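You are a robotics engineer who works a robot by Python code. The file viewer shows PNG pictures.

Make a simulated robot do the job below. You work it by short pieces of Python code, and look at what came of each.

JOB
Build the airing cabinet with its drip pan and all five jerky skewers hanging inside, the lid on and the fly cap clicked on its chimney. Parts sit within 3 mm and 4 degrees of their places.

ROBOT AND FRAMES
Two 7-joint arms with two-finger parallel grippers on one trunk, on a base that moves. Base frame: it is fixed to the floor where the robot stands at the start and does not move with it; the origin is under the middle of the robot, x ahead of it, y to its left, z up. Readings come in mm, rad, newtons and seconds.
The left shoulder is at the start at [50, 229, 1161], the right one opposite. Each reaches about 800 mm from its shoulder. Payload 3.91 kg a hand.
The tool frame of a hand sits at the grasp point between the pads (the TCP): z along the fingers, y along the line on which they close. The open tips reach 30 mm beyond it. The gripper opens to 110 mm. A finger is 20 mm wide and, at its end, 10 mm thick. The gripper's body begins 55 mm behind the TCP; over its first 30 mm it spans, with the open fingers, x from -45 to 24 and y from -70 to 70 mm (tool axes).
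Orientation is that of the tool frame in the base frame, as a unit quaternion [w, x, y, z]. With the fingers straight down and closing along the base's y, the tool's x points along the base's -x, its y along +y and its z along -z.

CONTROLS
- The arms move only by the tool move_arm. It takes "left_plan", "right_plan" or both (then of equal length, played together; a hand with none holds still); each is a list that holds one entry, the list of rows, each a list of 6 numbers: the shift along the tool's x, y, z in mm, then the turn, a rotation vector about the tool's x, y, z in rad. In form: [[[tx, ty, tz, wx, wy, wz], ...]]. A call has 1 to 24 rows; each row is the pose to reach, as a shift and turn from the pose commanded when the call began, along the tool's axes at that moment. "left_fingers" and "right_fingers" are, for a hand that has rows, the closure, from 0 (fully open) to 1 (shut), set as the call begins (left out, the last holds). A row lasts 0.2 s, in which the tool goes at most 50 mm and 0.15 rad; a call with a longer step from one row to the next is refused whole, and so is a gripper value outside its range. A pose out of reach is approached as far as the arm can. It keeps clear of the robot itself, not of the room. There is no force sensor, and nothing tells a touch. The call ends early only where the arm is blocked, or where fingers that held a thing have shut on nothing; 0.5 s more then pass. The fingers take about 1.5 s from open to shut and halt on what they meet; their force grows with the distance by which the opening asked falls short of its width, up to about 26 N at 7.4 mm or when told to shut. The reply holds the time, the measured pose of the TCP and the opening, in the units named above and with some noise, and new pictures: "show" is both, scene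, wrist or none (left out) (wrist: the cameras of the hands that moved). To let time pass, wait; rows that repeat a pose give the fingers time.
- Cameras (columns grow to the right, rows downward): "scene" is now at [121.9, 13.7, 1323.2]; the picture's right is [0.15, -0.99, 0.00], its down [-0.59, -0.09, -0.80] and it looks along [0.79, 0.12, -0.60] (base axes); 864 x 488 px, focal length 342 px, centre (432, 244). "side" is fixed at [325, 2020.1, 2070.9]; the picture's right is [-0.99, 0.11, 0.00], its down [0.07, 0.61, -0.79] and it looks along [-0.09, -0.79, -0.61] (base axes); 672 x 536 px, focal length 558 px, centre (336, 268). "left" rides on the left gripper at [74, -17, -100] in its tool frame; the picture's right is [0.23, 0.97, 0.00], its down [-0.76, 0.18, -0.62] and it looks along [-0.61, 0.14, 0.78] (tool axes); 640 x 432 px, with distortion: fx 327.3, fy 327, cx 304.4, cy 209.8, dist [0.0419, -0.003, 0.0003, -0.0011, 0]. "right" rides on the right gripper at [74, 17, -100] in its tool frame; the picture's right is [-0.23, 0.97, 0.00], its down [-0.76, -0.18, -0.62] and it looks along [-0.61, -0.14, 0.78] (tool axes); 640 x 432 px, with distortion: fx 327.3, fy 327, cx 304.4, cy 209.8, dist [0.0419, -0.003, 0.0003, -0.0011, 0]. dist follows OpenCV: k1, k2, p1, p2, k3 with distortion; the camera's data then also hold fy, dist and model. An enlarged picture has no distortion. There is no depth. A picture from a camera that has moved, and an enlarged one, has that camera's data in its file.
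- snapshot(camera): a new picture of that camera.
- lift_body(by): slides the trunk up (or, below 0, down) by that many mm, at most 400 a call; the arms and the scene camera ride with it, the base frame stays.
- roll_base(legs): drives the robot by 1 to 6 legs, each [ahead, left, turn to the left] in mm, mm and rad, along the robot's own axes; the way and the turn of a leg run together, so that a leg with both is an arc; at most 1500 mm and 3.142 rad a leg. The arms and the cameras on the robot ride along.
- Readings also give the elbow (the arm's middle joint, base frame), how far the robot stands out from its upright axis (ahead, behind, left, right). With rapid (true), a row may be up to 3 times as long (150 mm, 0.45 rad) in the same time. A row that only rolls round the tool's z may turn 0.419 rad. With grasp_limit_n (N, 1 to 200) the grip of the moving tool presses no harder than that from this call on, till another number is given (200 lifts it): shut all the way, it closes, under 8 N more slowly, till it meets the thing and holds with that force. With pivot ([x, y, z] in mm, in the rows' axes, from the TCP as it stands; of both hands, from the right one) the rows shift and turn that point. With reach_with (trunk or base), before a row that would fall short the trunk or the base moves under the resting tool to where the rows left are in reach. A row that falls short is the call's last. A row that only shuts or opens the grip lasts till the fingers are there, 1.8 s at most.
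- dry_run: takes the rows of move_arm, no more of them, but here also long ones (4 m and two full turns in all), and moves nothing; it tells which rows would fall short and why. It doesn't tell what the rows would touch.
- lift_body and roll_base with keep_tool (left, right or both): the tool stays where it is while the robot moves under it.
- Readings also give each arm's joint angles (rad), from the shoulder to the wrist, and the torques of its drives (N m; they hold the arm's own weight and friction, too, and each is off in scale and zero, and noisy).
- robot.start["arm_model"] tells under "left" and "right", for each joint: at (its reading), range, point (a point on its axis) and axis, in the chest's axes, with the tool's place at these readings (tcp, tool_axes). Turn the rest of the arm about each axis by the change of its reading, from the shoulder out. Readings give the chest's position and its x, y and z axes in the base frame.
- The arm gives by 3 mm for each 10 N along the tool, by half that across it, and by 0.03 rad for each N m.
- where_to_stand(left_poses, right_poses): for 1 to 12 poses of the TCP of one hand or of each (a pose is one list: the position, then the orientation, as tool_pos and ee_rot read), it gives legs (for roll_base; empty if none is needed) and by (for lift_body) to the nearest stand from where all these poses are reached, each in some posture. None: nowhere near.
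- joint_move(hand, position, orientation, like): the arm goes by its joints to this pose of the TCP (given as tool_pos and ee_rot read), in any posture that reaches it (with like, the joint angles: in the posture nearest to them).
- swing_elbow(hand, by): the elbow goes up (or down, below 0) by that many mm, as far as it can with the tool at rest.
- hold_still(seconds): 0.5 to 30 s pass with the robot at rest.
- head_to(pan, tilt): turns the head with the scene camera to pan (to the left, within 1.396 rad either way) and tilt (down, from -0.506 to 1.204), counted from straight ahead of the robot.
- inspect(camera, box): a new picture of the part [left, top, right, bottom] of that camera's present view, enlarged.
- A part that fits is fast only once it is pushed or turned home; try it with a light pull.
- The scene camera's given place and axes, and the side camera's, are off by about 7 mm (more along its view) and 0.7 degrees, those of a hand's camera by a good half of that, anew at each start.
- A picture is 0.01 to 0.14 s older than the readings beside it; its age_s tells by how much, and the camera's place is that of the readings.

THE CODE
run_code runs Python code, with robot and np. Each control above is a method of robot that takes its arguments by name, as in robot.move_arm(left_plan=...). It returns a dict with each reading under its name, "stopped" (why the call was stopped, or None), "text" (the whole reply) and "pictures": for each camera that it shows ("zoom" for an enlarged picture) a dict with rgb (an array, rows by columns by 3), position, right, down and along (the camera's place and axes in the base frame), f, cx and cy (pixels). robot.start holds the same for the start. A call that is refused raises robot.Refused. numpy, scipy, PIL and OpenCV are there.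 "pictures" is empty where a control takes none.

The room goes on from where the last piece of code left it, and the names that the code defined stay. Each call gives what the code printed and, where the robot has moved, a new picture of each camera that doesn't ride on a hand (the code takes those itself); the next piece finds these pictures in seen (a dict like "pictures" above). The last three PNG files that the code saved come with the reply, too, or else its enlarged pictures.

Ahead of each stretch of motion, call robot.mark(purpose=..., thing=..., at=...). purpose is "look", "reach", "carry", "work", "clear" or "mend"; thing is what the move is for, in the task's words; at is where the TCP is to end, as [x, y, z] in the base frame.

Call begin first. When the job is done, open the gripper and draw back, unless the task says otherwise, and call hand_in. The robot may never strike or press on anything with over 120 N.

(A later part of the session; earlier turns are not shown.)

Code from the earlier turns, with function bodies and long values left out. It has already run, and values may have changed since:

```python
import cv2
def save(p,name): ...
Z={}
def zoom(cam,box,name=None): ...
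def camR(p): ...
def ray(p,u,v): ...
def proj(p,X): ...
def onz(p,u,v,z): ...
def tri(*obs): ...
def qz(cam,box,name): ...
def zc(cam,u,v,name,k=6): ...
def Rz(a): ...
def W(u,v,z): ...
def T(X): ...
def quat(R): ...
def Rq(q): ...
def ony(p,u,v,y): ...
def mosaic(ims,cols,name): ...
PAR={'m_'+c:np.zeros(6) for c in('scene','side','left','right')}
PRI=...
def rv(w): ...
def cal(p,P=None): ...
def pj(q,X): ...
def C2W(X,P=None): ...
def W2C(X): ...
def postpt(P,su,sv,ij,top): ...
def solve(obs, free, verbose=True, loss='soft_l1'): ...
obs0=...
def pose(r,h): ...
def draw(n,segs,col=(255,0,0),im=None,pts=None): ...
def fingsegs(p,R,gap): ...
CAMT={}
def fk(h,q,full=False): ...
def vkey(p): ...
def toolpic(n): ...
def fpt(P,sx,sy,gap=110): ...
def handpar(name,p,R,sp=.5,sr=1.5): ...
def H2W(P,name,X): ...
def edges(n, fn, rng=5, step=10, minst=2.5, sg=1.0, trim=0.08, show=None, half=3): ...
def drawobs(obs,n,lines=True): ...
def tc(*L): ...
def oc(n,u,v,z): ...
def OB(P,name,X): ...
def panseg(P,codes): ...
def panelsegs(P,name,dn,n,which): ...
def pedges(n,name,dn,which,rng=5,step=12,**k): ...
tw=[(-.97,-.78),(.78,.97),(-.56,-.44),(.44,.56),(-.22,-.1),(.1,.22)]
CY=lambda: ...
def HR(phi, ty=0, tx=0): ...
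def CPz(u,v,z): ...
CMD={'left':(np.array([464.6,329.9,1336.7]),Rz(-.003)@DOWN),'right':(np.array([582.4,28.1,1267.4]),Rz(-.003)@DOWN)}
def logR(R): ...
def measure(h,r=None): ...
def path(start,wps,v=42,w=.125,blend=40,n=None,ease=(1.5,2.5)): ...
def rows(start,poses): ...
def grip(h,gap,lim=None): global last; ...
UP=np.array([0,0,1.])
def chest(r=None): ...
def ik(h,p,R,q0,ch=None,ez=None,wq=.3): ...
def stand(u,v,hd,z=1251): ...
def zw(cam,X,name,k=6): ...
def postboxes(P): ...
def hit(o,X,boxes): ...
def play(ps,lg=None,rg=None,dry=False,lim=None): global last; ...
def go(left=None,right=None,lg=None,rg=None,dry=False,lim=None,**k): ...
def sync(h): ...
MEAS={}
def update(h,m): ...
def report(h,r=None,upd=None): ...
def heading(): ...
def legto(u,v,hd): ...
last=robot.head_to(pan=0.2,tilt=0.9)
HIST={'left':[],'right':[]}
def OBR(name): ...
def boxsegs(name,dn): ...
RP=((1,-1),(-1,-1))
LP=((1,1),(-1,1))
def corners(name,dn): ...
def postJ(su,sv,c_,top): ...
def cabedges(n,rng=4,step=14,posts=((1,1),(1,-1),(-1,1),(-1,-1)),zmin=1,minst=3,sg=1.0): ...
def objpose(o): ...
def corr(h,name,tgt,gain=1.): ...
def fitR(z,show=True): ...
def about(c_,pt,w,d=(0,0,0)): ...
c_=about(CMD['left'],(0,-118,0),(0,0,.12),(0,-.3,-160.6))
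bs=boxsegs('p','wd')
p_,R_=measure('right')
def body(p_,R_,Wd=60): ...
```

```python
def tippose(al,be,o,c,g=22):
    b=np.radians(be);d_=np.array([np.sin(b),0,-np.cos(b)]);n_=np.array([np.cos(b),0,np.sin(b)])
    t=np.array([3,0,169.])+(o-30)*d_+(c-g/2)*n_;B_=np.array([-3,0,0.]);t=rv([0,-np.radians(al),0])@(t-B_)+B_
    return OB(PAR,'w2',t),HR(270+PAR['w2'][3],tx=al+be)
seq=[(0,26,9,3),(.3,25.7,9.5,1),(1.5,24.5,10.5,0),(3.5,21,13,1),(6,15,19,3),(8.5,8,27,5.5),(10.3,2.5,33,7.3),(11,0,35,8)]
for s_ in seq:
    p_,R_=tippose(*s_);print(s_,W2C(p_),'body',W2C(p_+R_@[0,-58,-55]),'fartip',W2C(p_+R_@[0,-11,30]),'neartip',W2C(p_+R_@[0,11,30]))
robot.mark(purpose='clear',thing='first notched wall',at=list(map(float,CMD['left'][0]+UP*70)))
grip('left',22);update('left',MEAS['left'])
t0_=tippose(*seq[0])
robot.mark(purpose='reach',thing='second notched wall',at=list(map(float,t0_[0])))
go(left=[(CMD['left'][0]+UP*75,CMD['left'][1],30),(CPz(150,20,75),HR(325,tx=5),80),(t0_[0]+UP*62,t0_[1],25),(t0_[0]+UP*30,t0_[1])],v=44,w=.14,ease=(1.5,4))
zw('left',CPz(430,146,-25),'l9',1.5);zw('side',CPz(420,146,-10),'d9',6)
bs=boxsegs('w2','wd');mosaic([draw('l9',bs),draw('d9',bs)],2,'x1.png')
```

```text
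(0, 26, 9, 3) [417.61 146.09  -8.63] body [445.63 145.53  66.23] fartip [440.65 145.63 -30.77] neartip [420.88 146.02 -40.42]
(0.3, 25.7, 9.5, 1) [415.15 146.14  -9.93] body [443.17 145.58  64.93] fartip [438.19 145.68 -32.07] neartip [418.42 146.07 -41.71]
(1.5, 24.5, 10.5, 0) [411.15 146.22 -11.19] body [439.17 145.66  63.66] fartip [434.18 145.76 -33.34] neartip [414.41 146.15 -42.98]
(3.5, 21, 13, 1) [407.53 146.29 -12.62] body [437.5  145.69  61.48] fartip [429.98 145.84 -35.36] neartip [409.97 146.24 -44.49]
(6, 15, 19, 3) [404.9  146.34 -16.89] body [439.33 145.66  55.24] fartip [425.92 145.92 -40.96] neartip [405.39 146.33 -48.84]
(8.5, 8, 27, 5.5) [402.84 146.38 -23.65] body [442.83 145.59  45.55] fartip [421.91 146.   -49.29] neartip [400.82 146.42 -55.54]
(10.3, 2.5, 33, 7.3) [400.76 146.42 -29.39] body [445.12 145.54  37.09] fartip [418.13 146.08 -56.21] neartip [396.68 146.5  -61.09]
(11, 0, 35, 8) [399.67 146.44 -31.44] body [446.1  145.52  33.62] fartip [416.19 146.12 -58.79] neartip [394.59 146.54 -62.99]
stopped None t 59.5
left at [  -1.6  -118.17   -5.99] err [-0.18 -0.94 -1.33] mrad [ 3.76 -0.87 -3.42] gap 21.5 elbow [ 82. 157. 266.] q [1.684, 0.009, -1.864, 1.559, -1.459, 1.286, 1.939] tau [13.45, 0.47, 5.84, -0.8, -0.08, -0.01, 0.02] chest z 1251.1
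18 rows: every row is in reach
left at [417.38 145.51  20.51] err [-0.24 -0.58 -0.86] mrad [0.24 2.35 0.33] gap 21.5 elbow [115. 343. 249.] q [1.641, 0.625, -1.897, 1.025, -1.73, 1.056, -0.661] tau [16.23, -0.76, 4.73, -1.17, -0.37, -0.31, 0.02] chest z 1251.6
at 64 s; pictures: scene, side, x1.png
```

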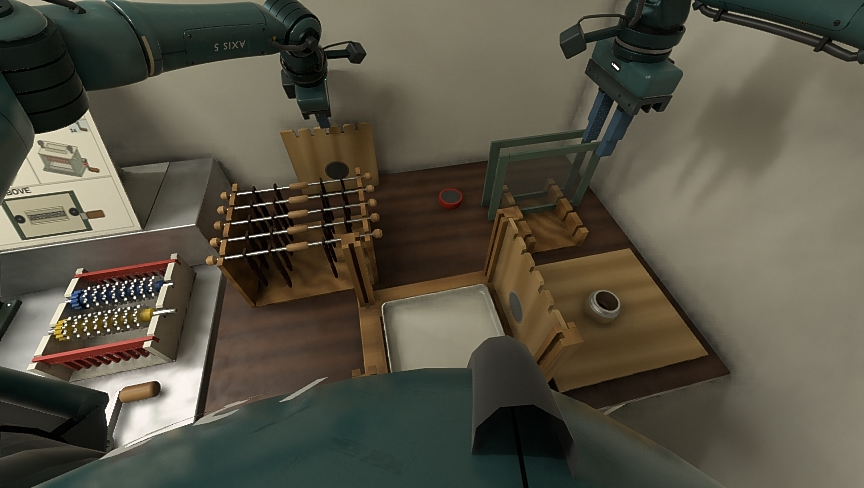

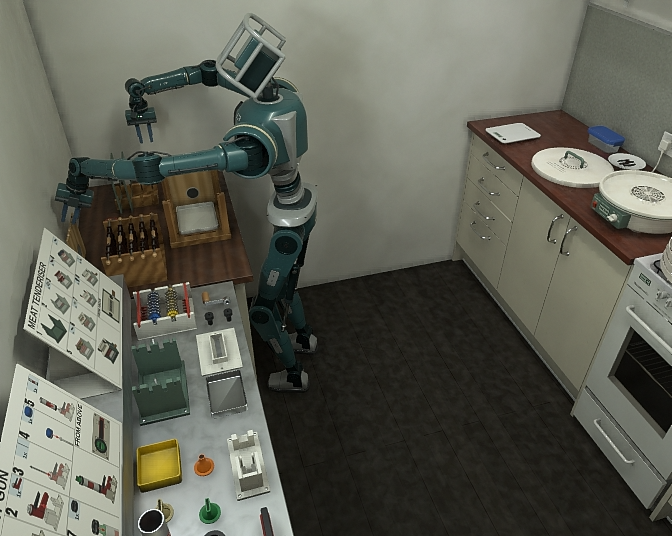

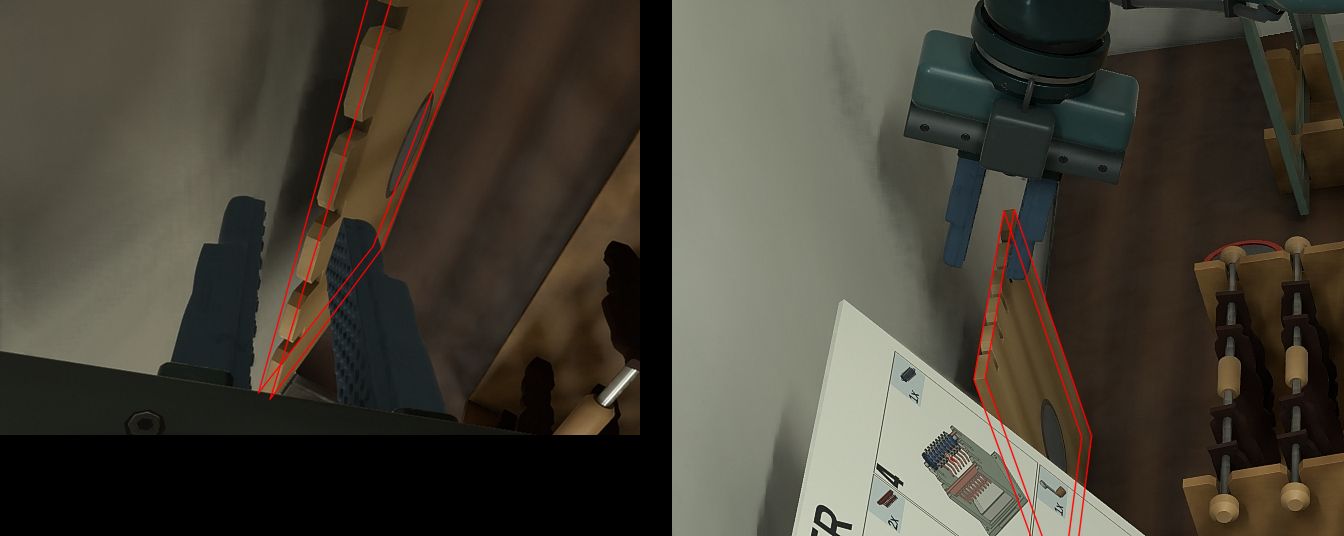

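```python
p1,R1=pose(last,'left');pc=Z['l9'];print(W2C(p1),W2C(pc['position']-R1@CAMT['left']['position']))
p_,R_=fk('left',last['left_joint angles']);print(W2C(chest()[1]@p_+chest()[0]))
fs=fingsegs(*MEAS['left'],21.5+1.4);zw('scene',CPz(420,146,-10),'s9',6);toolpic('l9')
mosaic([cv2.resize(draw('d9',fs+bs)[130:330,230:450],None,fx=3,fy=3,interpolation=cv2.INTER_CUBIC),draw('s9',fs+bs),draw('l9T',fingsegs(np.zeros(3),np.eye(3),22.9))],2,'x1.png')
```

```text
[417.99 144.51  20.06] [416.83 146.46  20.94]
[417.87 143.98  19.9 ]
at 64 s; pictures: x1.png
```

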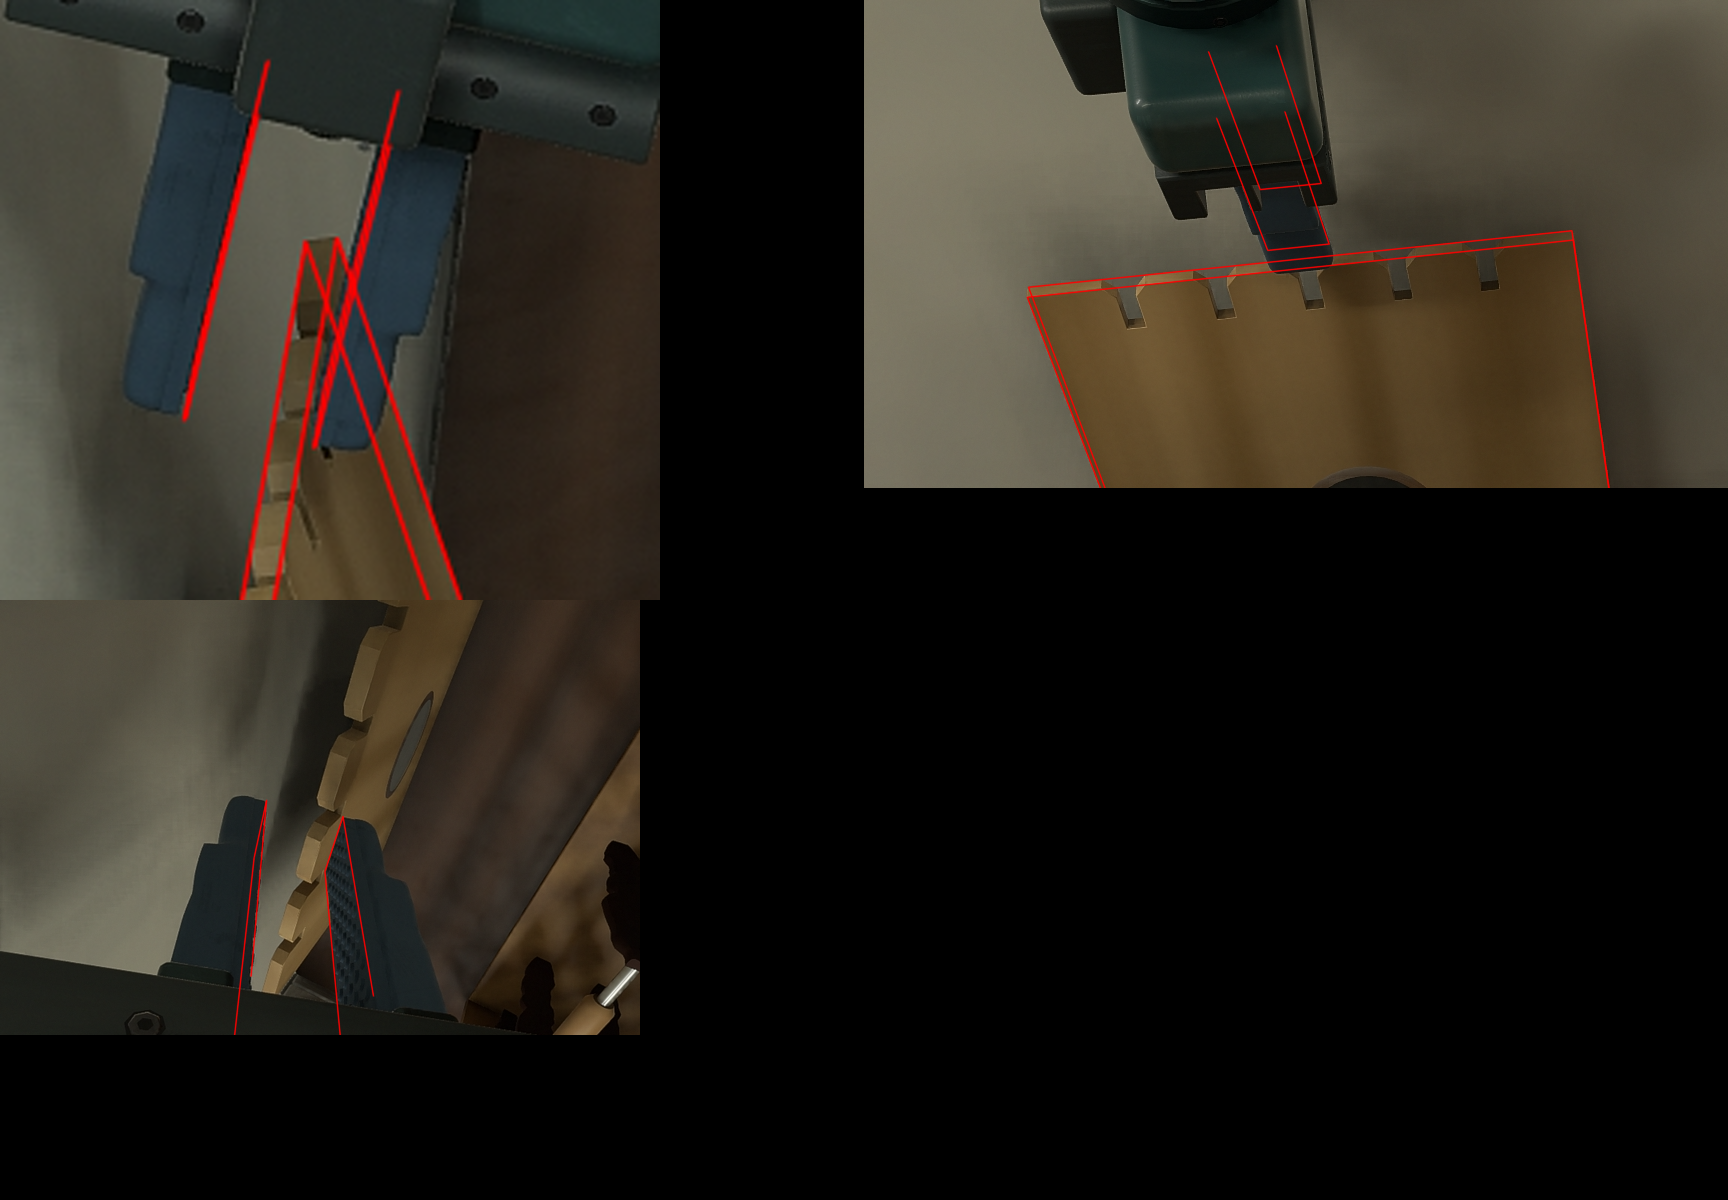

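```python
CMD['left']=(CMD['left'][0]+Rz(CY())@[.9,-1,-.8],CMD['left'][1]);HIST['left']=[]
ps=[(t0_[0]+UP*d_,t0_[1]) for d_ in(24,12,3)]+[tippose(*s_) for s_ in seq]
if play({'left':ps},dry=True):play({'left':ps})
zw('left',CPz(400,146,-25),'l9',1.5);zw('side',CPz(400,146,-40),'d9',6);zw('scene',CPz(410,146,-80),'s9',4.5)
mosaic([draw('d9',bs),draw('s9',bs),'l9'],2,'x1.png')
```

```text
11 rows: every row is in reach
left at [398.63 147.02 -30.7 ] err [-1.04  0.58  0.74] mrad [-0.7   1.79  1.64] gap 21.6 elbow [117. 311. 219.] q [1.52, 0.522, -1.824, 0.764, -1.517, 1.194, -0.897] tau [17.12, 0.41, 3.6, -0.8, -0.25, -0.26, 0.08] chest z 1251.6
at 66 s; pictures: scene, side, x1.png
```

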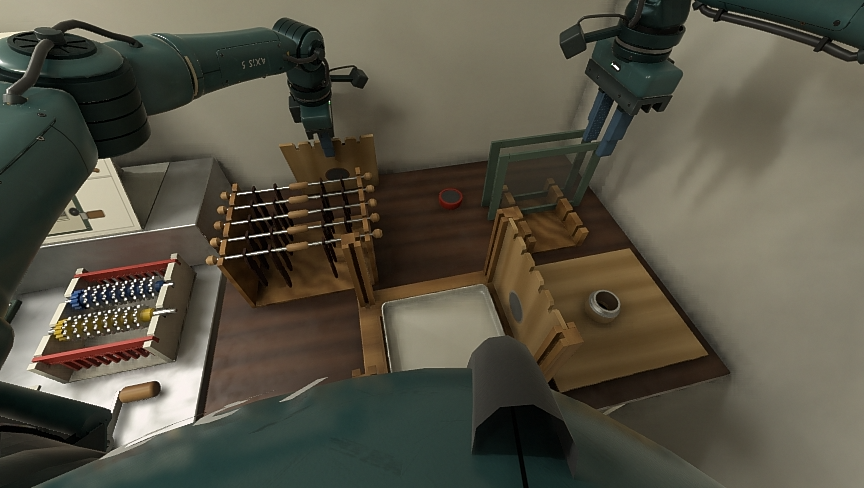

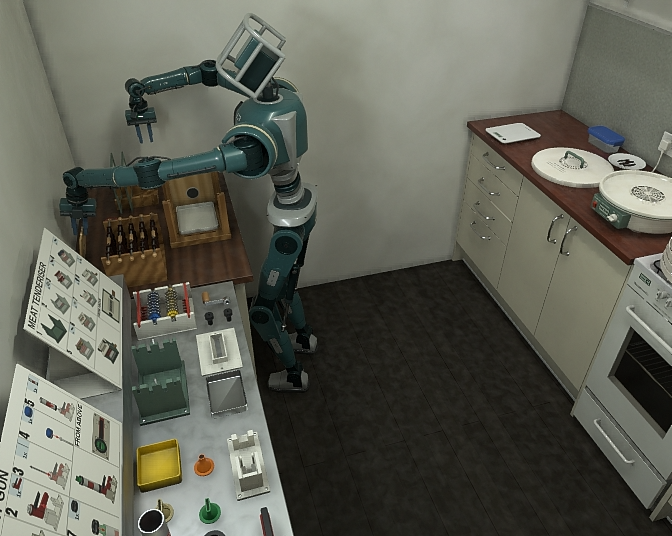

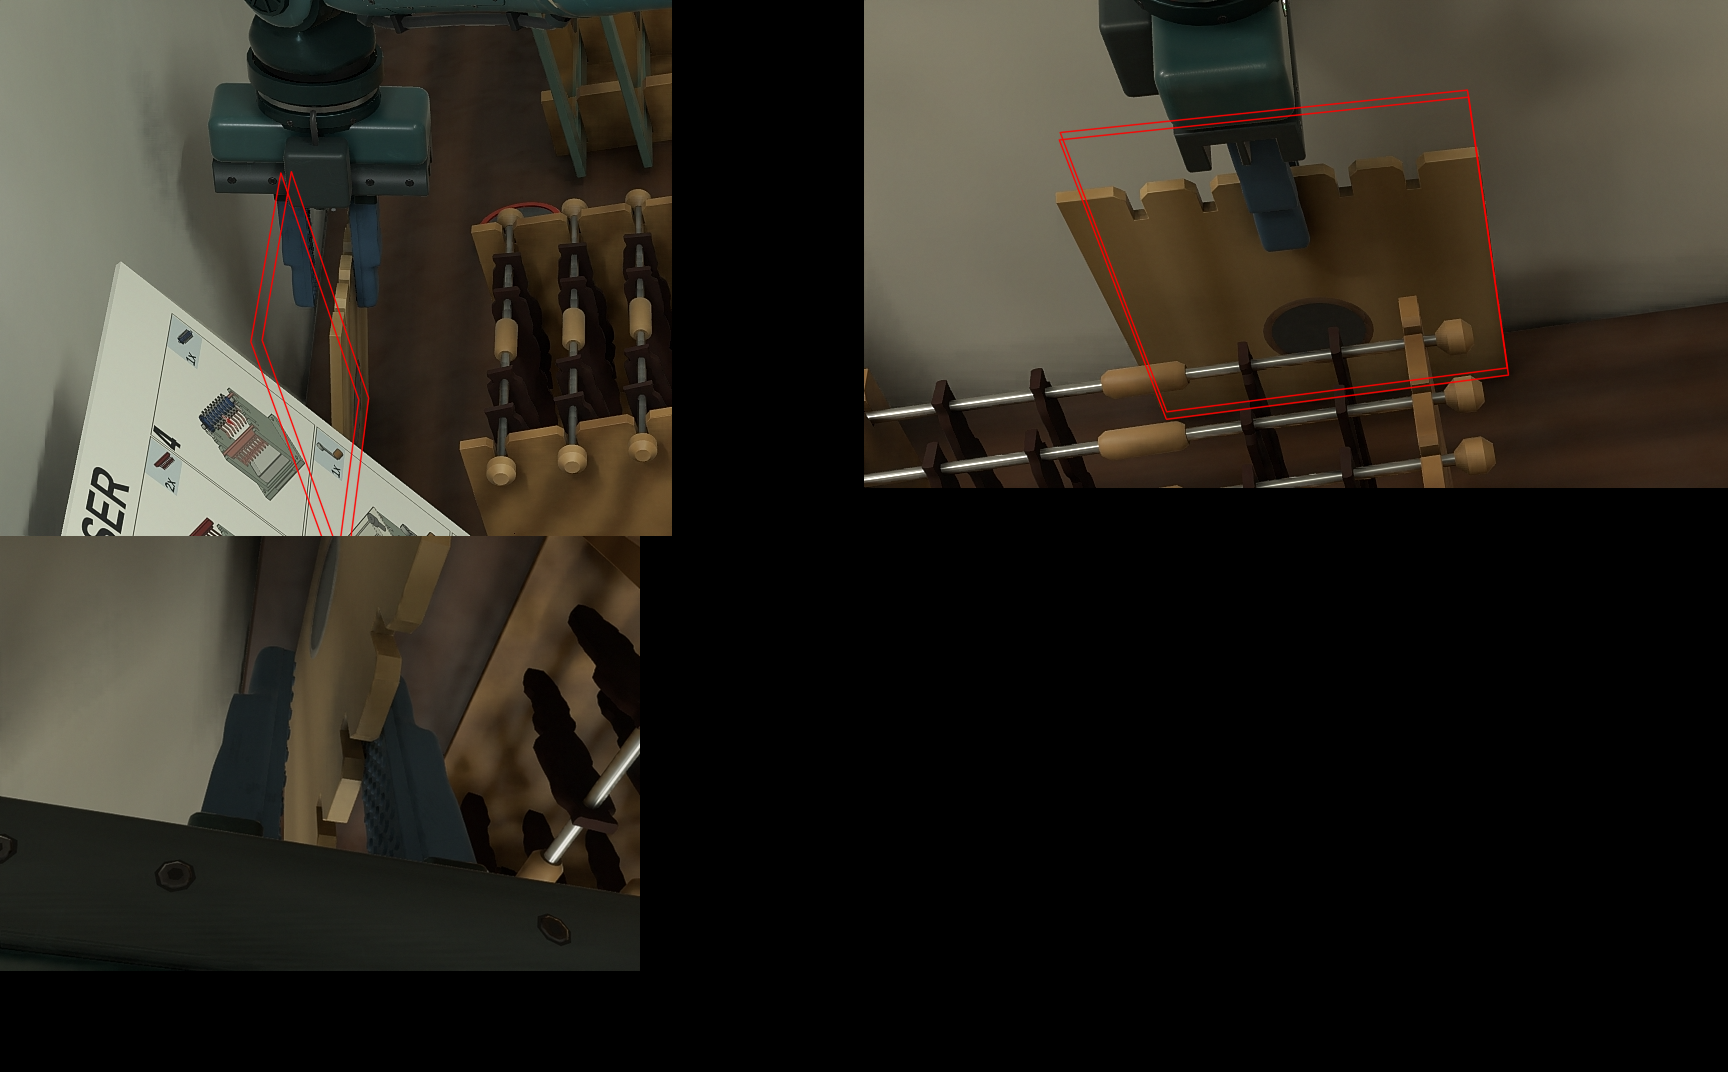

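```python
grip('left',0)
assert 5<last['left_finger_gap']<7
robot.mark(purpose='carry',thing='second notched wall',at=list(map(float,CPz(0,118,-6))))
pl=path(CMD['left'],[(CPz(385,146,45),HR(269,tx=3),30),(CPz(375,146,165),HR(270),35),(CPz(230,135,197),HR(305),50),(CPz(0,118,195),HR(360))],v=38,ease=(2,3))
pr=path(CMD['right'],[(CPz(203,-155,80),HR(90))],n=10)
for p_,R_ in pl[:9]:print(W2C(p_).round(),W2C(p_+R_@[0,0,163]).round(),W2C(p_+R_@[91,0,163]).round(),W2C(p_+R_@[0,-58,-55]).round())
if play({'left':pl,'right':pr},dry=True):play({'left':pl,'right':pr})
ch=stand(-375,55,15)
for nm,p_,R_ in(('now',*CMD['right']),('s1',CPz(255,-274,1),HR(90)),('s2',CPz(299,-274,1),HR(90)),('s2up',CPz(295,-274,200),HR(90)),('back',CPz(98,0,195),HR(90)),('front',CPz(-98,0,195),HR(90)),('frontdn',CPz(-98,0,17),HR(90))):
    print(nm,ik('right',p_,R_,np.array([1.8,.4,-1.8,1,-1.3,1.5,-1.3]),ch=ch,ez=W2C(p_)[2]*.45+10))
```

```text
stopped None t 66.9
left at [398.37 147.31 -30.33] err [-1.29  0.87  1.11] mrad [-0.21  0.5   2.06] gap 5.7 elbow [119. 312. 218.] q [1.52, 0.524, -1.826, 0.766, -1.518, 1.194, -0.895] tau [16.97, 0.68, 3.84, -0.75, -0.09, -0.13, 0.0] chest z 1251.6
[398. 146. -22.] [ 426.  146. -182.] [ 424.   55. -182.] [445. 145.  43.]
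[392. 146.   6.] [ 413.  146. -156.] [ 411.   55. -156.] [443. 145.  68.]
[386. 146.  42.] [ 397.  146. -121.] [ 396.   55. -121.] [440. 145. 101.]
[382. 146.  78.] [388. 146. -85.] [387.  55. -85.] [438. 145. 135.]
[379. 146. 114.] [383. 146. -49.] [382.  55. -49.] [436. 146. 170.]
[374. 146. 148.] [375. 146. -15.] [376.  55. -15.] [432. 146. 203.]
[357. 145. 168.] [357. 145.   5.] [364.  54.   5.] [415. 149. 223.]
[330. 143. 175.] [330. 143.  12.] [347.  53.  12.] [387. 154. 230.]
[301. 140. 181.] [301. 140.  18.] [329.  54.  18.] [357. 158. 236.]
21 rows: every row is in reach
left at [ -0.67 120.32 196.69] err [-0.67  2.32  1.69] mrad [ 1.47 -4.24 -2.49] gap 5.7 elbow [ 55. 414. 387.] q [2.288, 0.791, -1.763, 2.239, -0.981, 1.534, 1.815] tau [8.98, -1.86, 4.48, -3.29, -0.02, -0.04, -0.02] chest z 1250.8
right at [ 201.69 -154.87   79.25] err [-1.31  0.13 -0.75] mrad [ 0.21 -0.21  3.2 ] gap 28.6 elbow [ -91. -220.  275.] q [1.709, -0.024, -1.798, 0.707, -1.306, 1.527, -1.293] tau [17.11, 0.47, 2.91, -1.67, 0.11, 0.01, -0.01] chest z 1250.8
now (array([ 1.85,  0.99, -1.87,  1.51, -1.41,  1.52, -0.81]), 0.0, array([ -29., -346.,  284.]))
s1 (array([ 1.67,  1.02, -1.9 ,  1.12, -1.41,  1.37, -1.23]), 0.0, array([ -30., -353.,  248.]))
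s2 (array([ 1.65,  0.82, -2.  ,  0.76, -1.26,  1.36, -1.41]), 0.0, array([   5., -302.,  248.]))
s2up (array([ 2.03,  0.71, -2.12,  0.59, -1.18,  1.72, -1.49]), 0.0, array([  -1., -278.,  337.]))
back (array([ 1.99,  0.73, -1.65,  1.75, -1.23,  1.71, -0.28]), 0.0, array([  -1., -279.,  336.]))
front (array([ 1.97,  0.73, -1.33,  2.35, -1.01,  1.7 ,  0.39]), 0.0, array([  -2., -280.,  336.]))
frontdn (array([ 1.66,  0.71, -1.8 ,  2.48, -1.66,  1.42,  0.46]), 4.1, array([  20., -271.,  255.]))
at 71 s; pictures: scene, side
```

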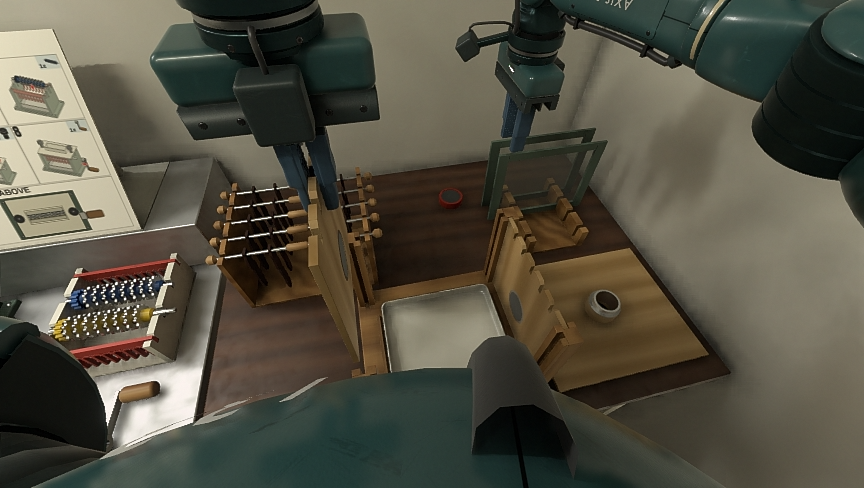

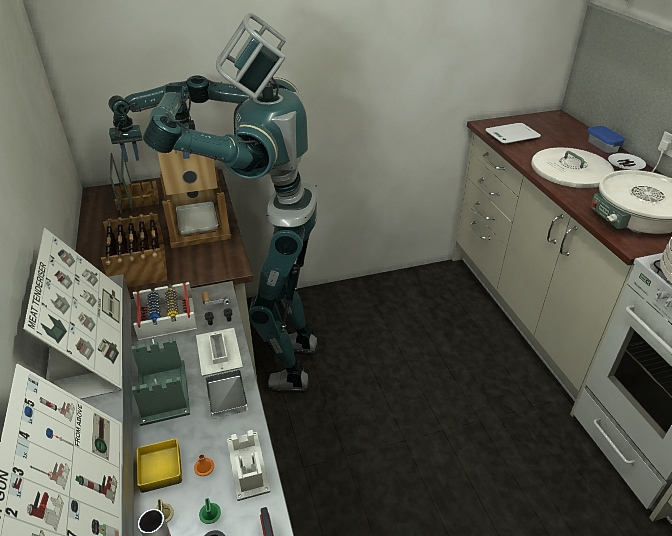

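```python
last=robot.roll_base(legs=[legto(-375,55,15)],keep_tool='both');print(last['stopped'],W2C(last['chest position']),np.degrees(heading()-CY()))
rr=last
for h_ in CMD:HIST[h_]=[];report(h_,upd=True)
last=robot.head_to(pan=-0.35,tilt=0.85)
for h_ in CMD:report(h_,upd=True)
print(W2C(last['pictures']['scene']['position']))
def fitL(z,show=True,init=None,rs=(9,3)):
    PAR['p']=np.array([0,118,z,90,0,0.]) if init is None else np.array(init,float);PRI['p']=(PAR['p'].copy(),np.array([4,4,2,.7,1,.7]));z0=max(0,-z/169+.03)
    zw('scene',CPz(85,118,15),'sa',6);zw('scene',CPz(-85,118,15),'sb',6);zw('scene',CPz(0,118,85),'sc',2.2);zw('side',CPz(0,118,40),'da',6)
    for rng in rs:
        ob=[pedges('sa','p','wd',[('R',(z0,.6)),('B',(-.85,-.2))],rng,minst=1.5),pedges('sb','p','wd',[('l',(z0,.6)),('L',(z0,.6)),('B',(.2,.85))],rng,minst=1.2),pedges('sc','p','wd',[('l',(.5,1)),('L',(.5,1)),('R',(.5,.9))],max(rng/2,2)),
            pedges('da','p','wd',[('R',(z0,.4)),('L',(z0,.3)),('B',(-.9,.9))],max(rng/2,2),8)]+[cabedges(n,min(rng,5),14,LP,.5) for n in('sa','sb')]+[cabedges('sc',2,14,RP,.5)]
        solve(ob,['p'],2*(rng==3))
    print(corners('p','wd'))
    if show:mosaic([drawobs(ob,n) for n in('sa','sb')],1,'x1.png');mosaic([drawobs(ob+[cabedges('da',2,14,LP)],n) for n in('sc','da')],2,'x2.png')
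p_,R_=CMD['left'];b_=W2C(p_+R_@[0,0,164]);fitL(b_[2],init=[*b_,90,0,0],rs=(12,6,3))
```

```text
None [-373.69   57.13  238.06] 15.230809520073112
left at [ -0.32 123.87 195.7 ] err [-0.32  5.87  0.7 ] mrad [-2.8   3.14  5.34] gap 5.7 elbow [-133.  395.  386.] q [2.073, 0.168, -1.662, 1.632, -1.073, 1.541, 1.175] tau [12.87, 2.5, 5.5, -2.72, -0.05, -0.01, 0.01] chest z 1251.5
right at [ 203.02 -151.68   78.47] err [ 0.02  3.32 -1.53] mrad [ 0.49 -2.22  7.99] gap 28.6 elbow [ -29. -343.  290.] q [1.895, 0.984, -1.939, 1.518, -1.389, 1.484, -0.819] tau [12.85, -2.21, 4.82, -0.8, 0.12, 0.05, 0.11] chest z 1251.5
left at [ -0.46 124.09 195.9 ] err [-0.15  0.22  0.21] mrad [-1.63  0.55  1.24] gap 5.7 elbow [-133.  395.  386.] q [2.073, 0.168, -1.662, 1.632, -1.073, 1.541, 1.175] tau [12.55, 1.99, 5.57, -2.83, -0.03, -0.05, 0.01] chest z 1251.5
right at [ 202.88 -151.55   78.51] err [-0.15  0.13  0.04] mrad [-0.07 -1.94  1.74] gap 28.6 elbow [ -29. -343.  290.] q [1.895, 0.984, -1.939, 1.518, -1.389, 1.484, -0.819] tau [12.43, -2.01, 4.46, -1.28, 0.07, -0.04, 0.0] chest z 1251.5
[-262.94   57.98  381.86]
p [  0.25 123.84  30.63  90.37   0.27   0.2 ] +- [0.14 0.06 0.12 0.03 0.14 0.08]
v_scene_404.6_105.7_1395.3 [ 0.01 -0.13  0.1  -0.29 -0.05 -0.08] +- [0.27 0.38 0.21 0.75 0.5  0.52]
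med|res| px sa:0.0(25) sb:0.2(46) sc:0.2(26) da:0.3(45) sa:0.5(83) sb:0.3(67) sc:0.2(32)
[[-90.67 123.25  31.06]
 [ 91.17 124.43  30.19]
 [  1.05 124.44 199.44]]
at 79 s; pictures: scene, side, x1.png, x2.png
```

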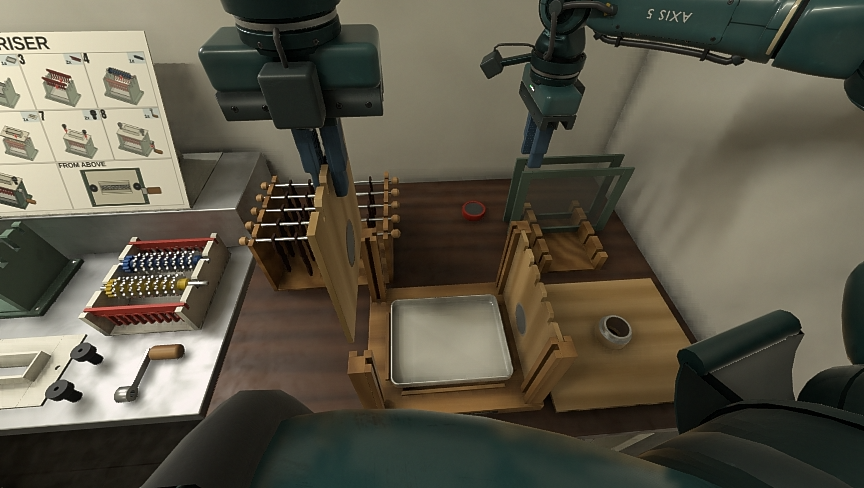

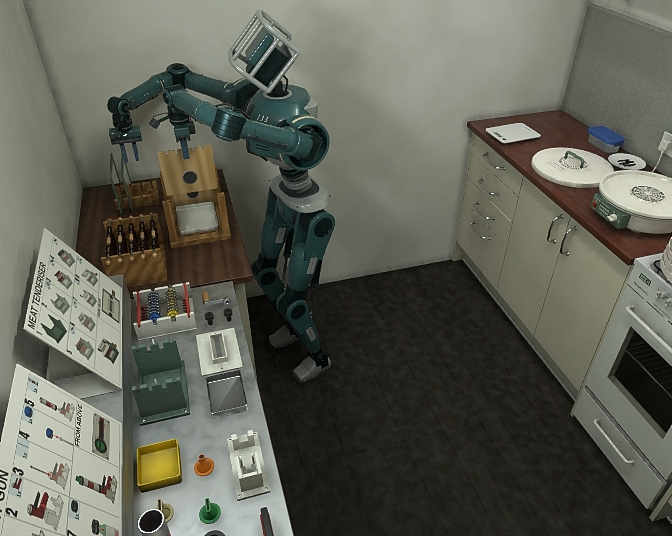

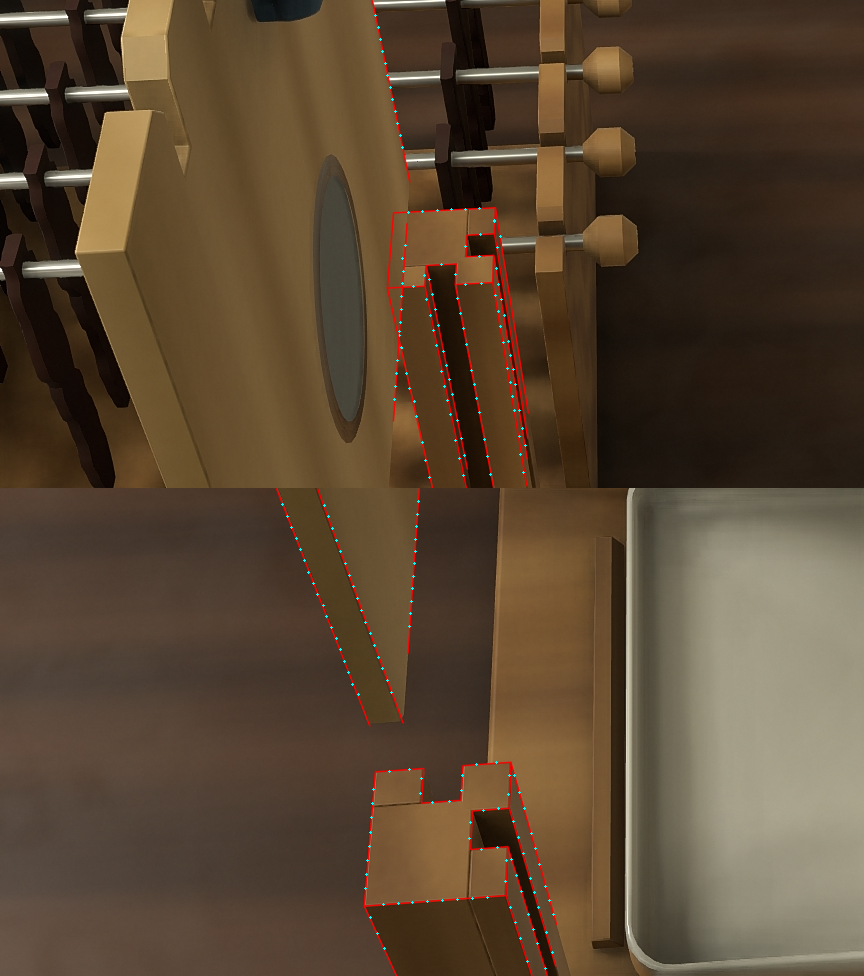

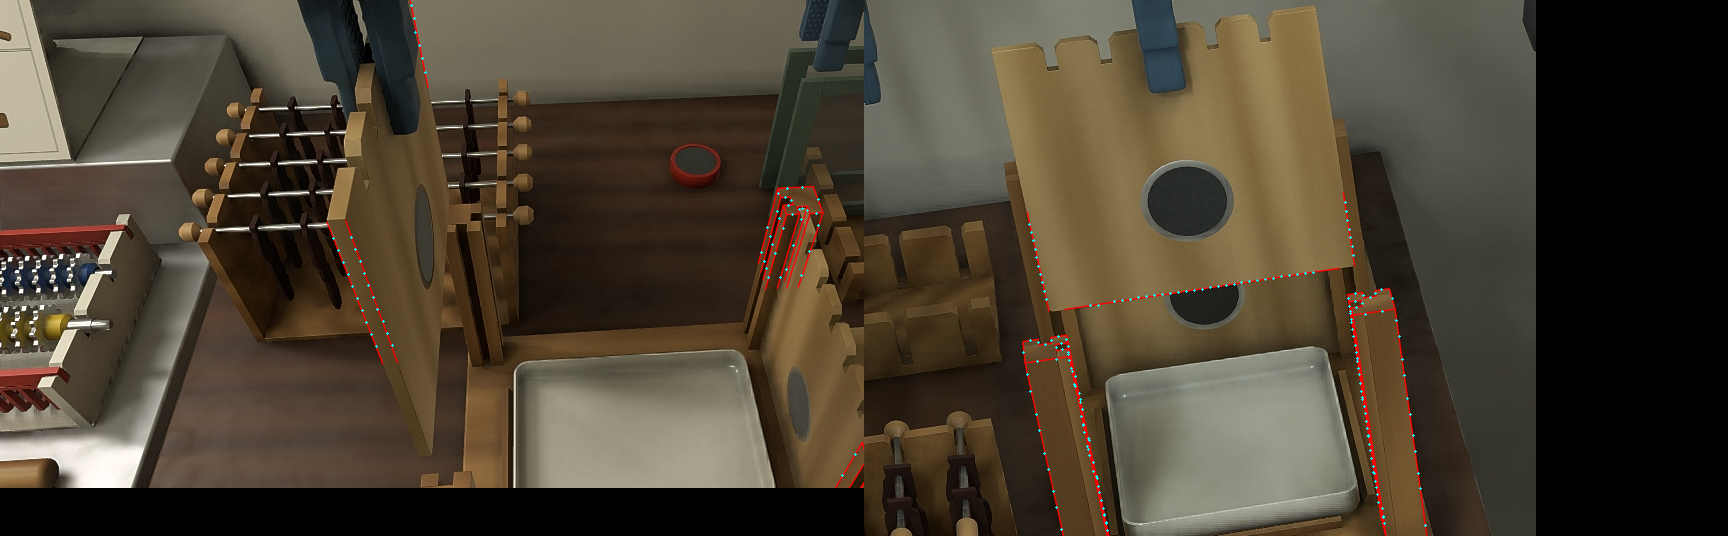

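```python
a_=corr('left','p',[0,118,2.5,90,0,0],1.)
def dn(a_,ds):return [(a_[0]+UP*d_,a_[1]) for d_ in ds]
play({'left':[corr('left','p',[0,118,23,90,0,0],.6)]+dn(a_,(12,6,2.5,0))})
fitL(2.5)
```

```text
left at [ -1.48 117.56 167.02] err [-0.05 -0.01 -0.66] mrad [-3.24  0.1   2.12] gap 5.7 elbow [-125.  393.  374.] q [2.035, 0.154, -1.693, 1.672, -1.119, 1.482, 1.206] tau [12.33, 1.62, 5.46, -2.45, -0.13, -0.09, 0.01] chest z 1251.5
p [ -0.58 117.35   2.    90.06  -0.03   0.17] +- [0.14 0.05 0.13 0.02 0.14 0.07]
v_scene_404.6_105.7_1395.3 [-0.1  -0.18  0.16 -0.37  0.11 -0.32] +- [0.29 0.39 0.22 0.78 0.52 0.55]
med|res| px sa:0.0(31) sb:0.2(57) sc:0.4(24) da:0.2(43) sa:0.4(62) sb:0.2(67) sc:0.1(32)
[[-91.5  117.25   1.96]
 [ 90.34 117.44   2.05]
 [ -0.66 117.85 170.82]]
at 80 s; pictures: scene, side, x1.png, x2.png
```

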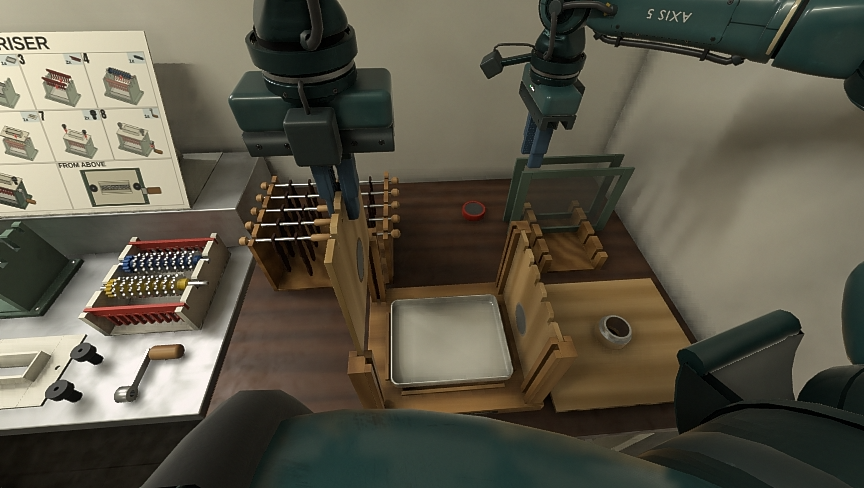

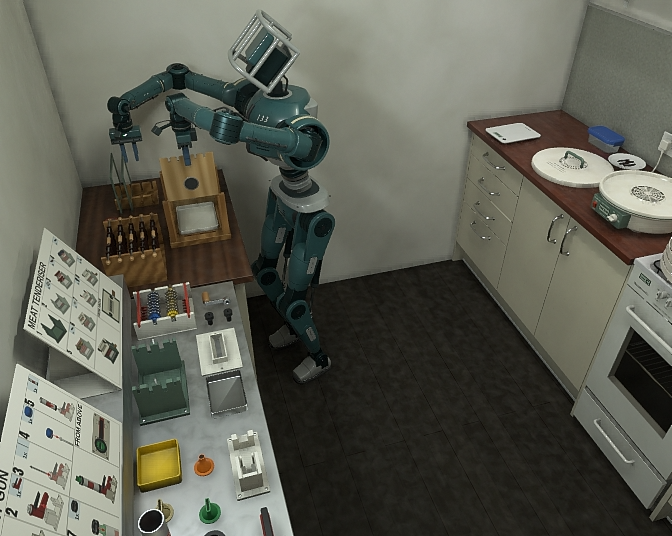

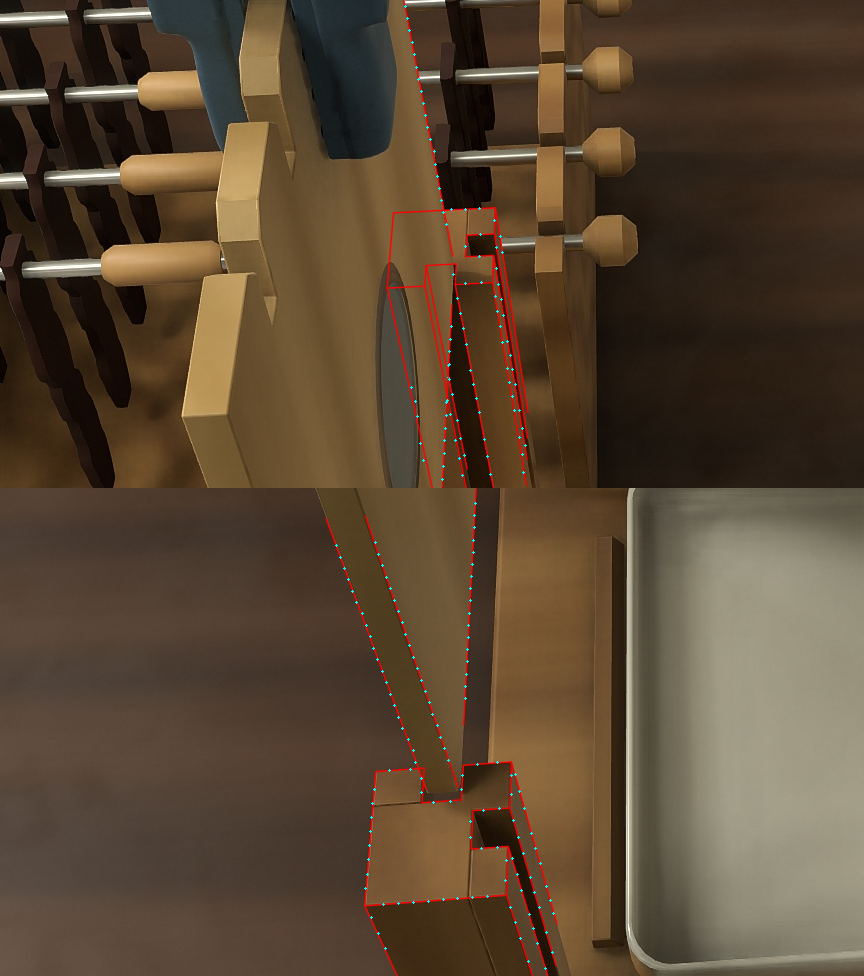

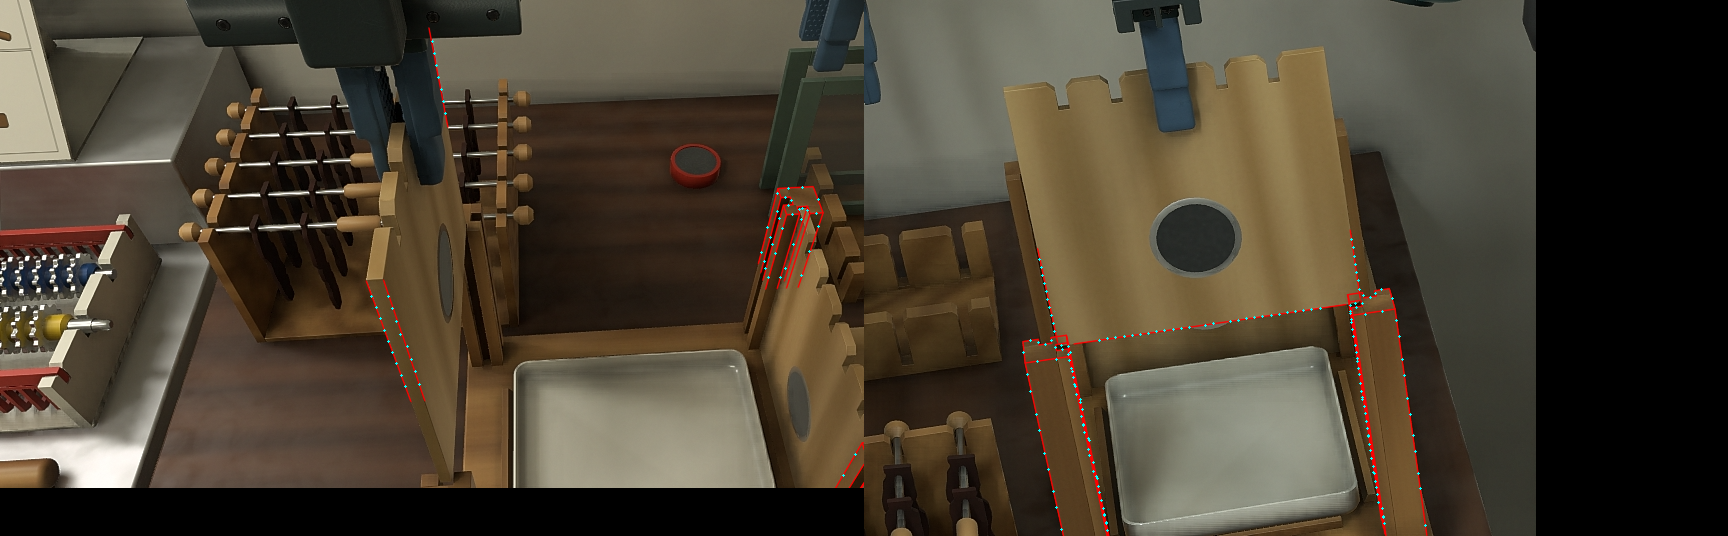

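```python
c_=CMD['left'];Z0=(0,0,0)
play({'left':[about(c_,Z0,Z0,(.5,.7,-d_)) for d_ in(.3,1,2,3.8,6)]})
fitL(-4,show=False);mosaic(['sa','sb'],1,'x1.png')
```

```text
left at [ -0.98 118.36 161.5 ] err [-0.05  0.09 -0.18] mrad [-2.81  1.02  1.84] gap 5.7 elbow [-123.  394.  367.] q [2.026, 0.155, -1.7, 1.676, -1.127, 1.475, 1.204] tau [12.22, 1.71, 5.46, -2.4, -0.07, -0.05, 0.04] chest z 1251.4
p [  0.93 118.47  -3.55  90.05  -0.02   0.18] +- [0.15 0.05 0.12 0.03 0.14 0.07]
v_scene_404.9_105.8_1395.2 [-0.16 -0.29  0.3  -0.48  0.12 -0.33] +- [0.29 0.39 0.22 0.78 0.52 0.55]
med|res| px sa:0.1(28) sb:0.2(54) sc:0.3(22) da:0.0(43) sa:0.3(63) sb:0.3(66) sc:0.2(33)
[[-90.   118.39  -3.58]
 [ 91.85 118.55  -3.52]
 [  0.87 119.   165.26]]
at 82 s; pictures: scene, side, x1.png
```

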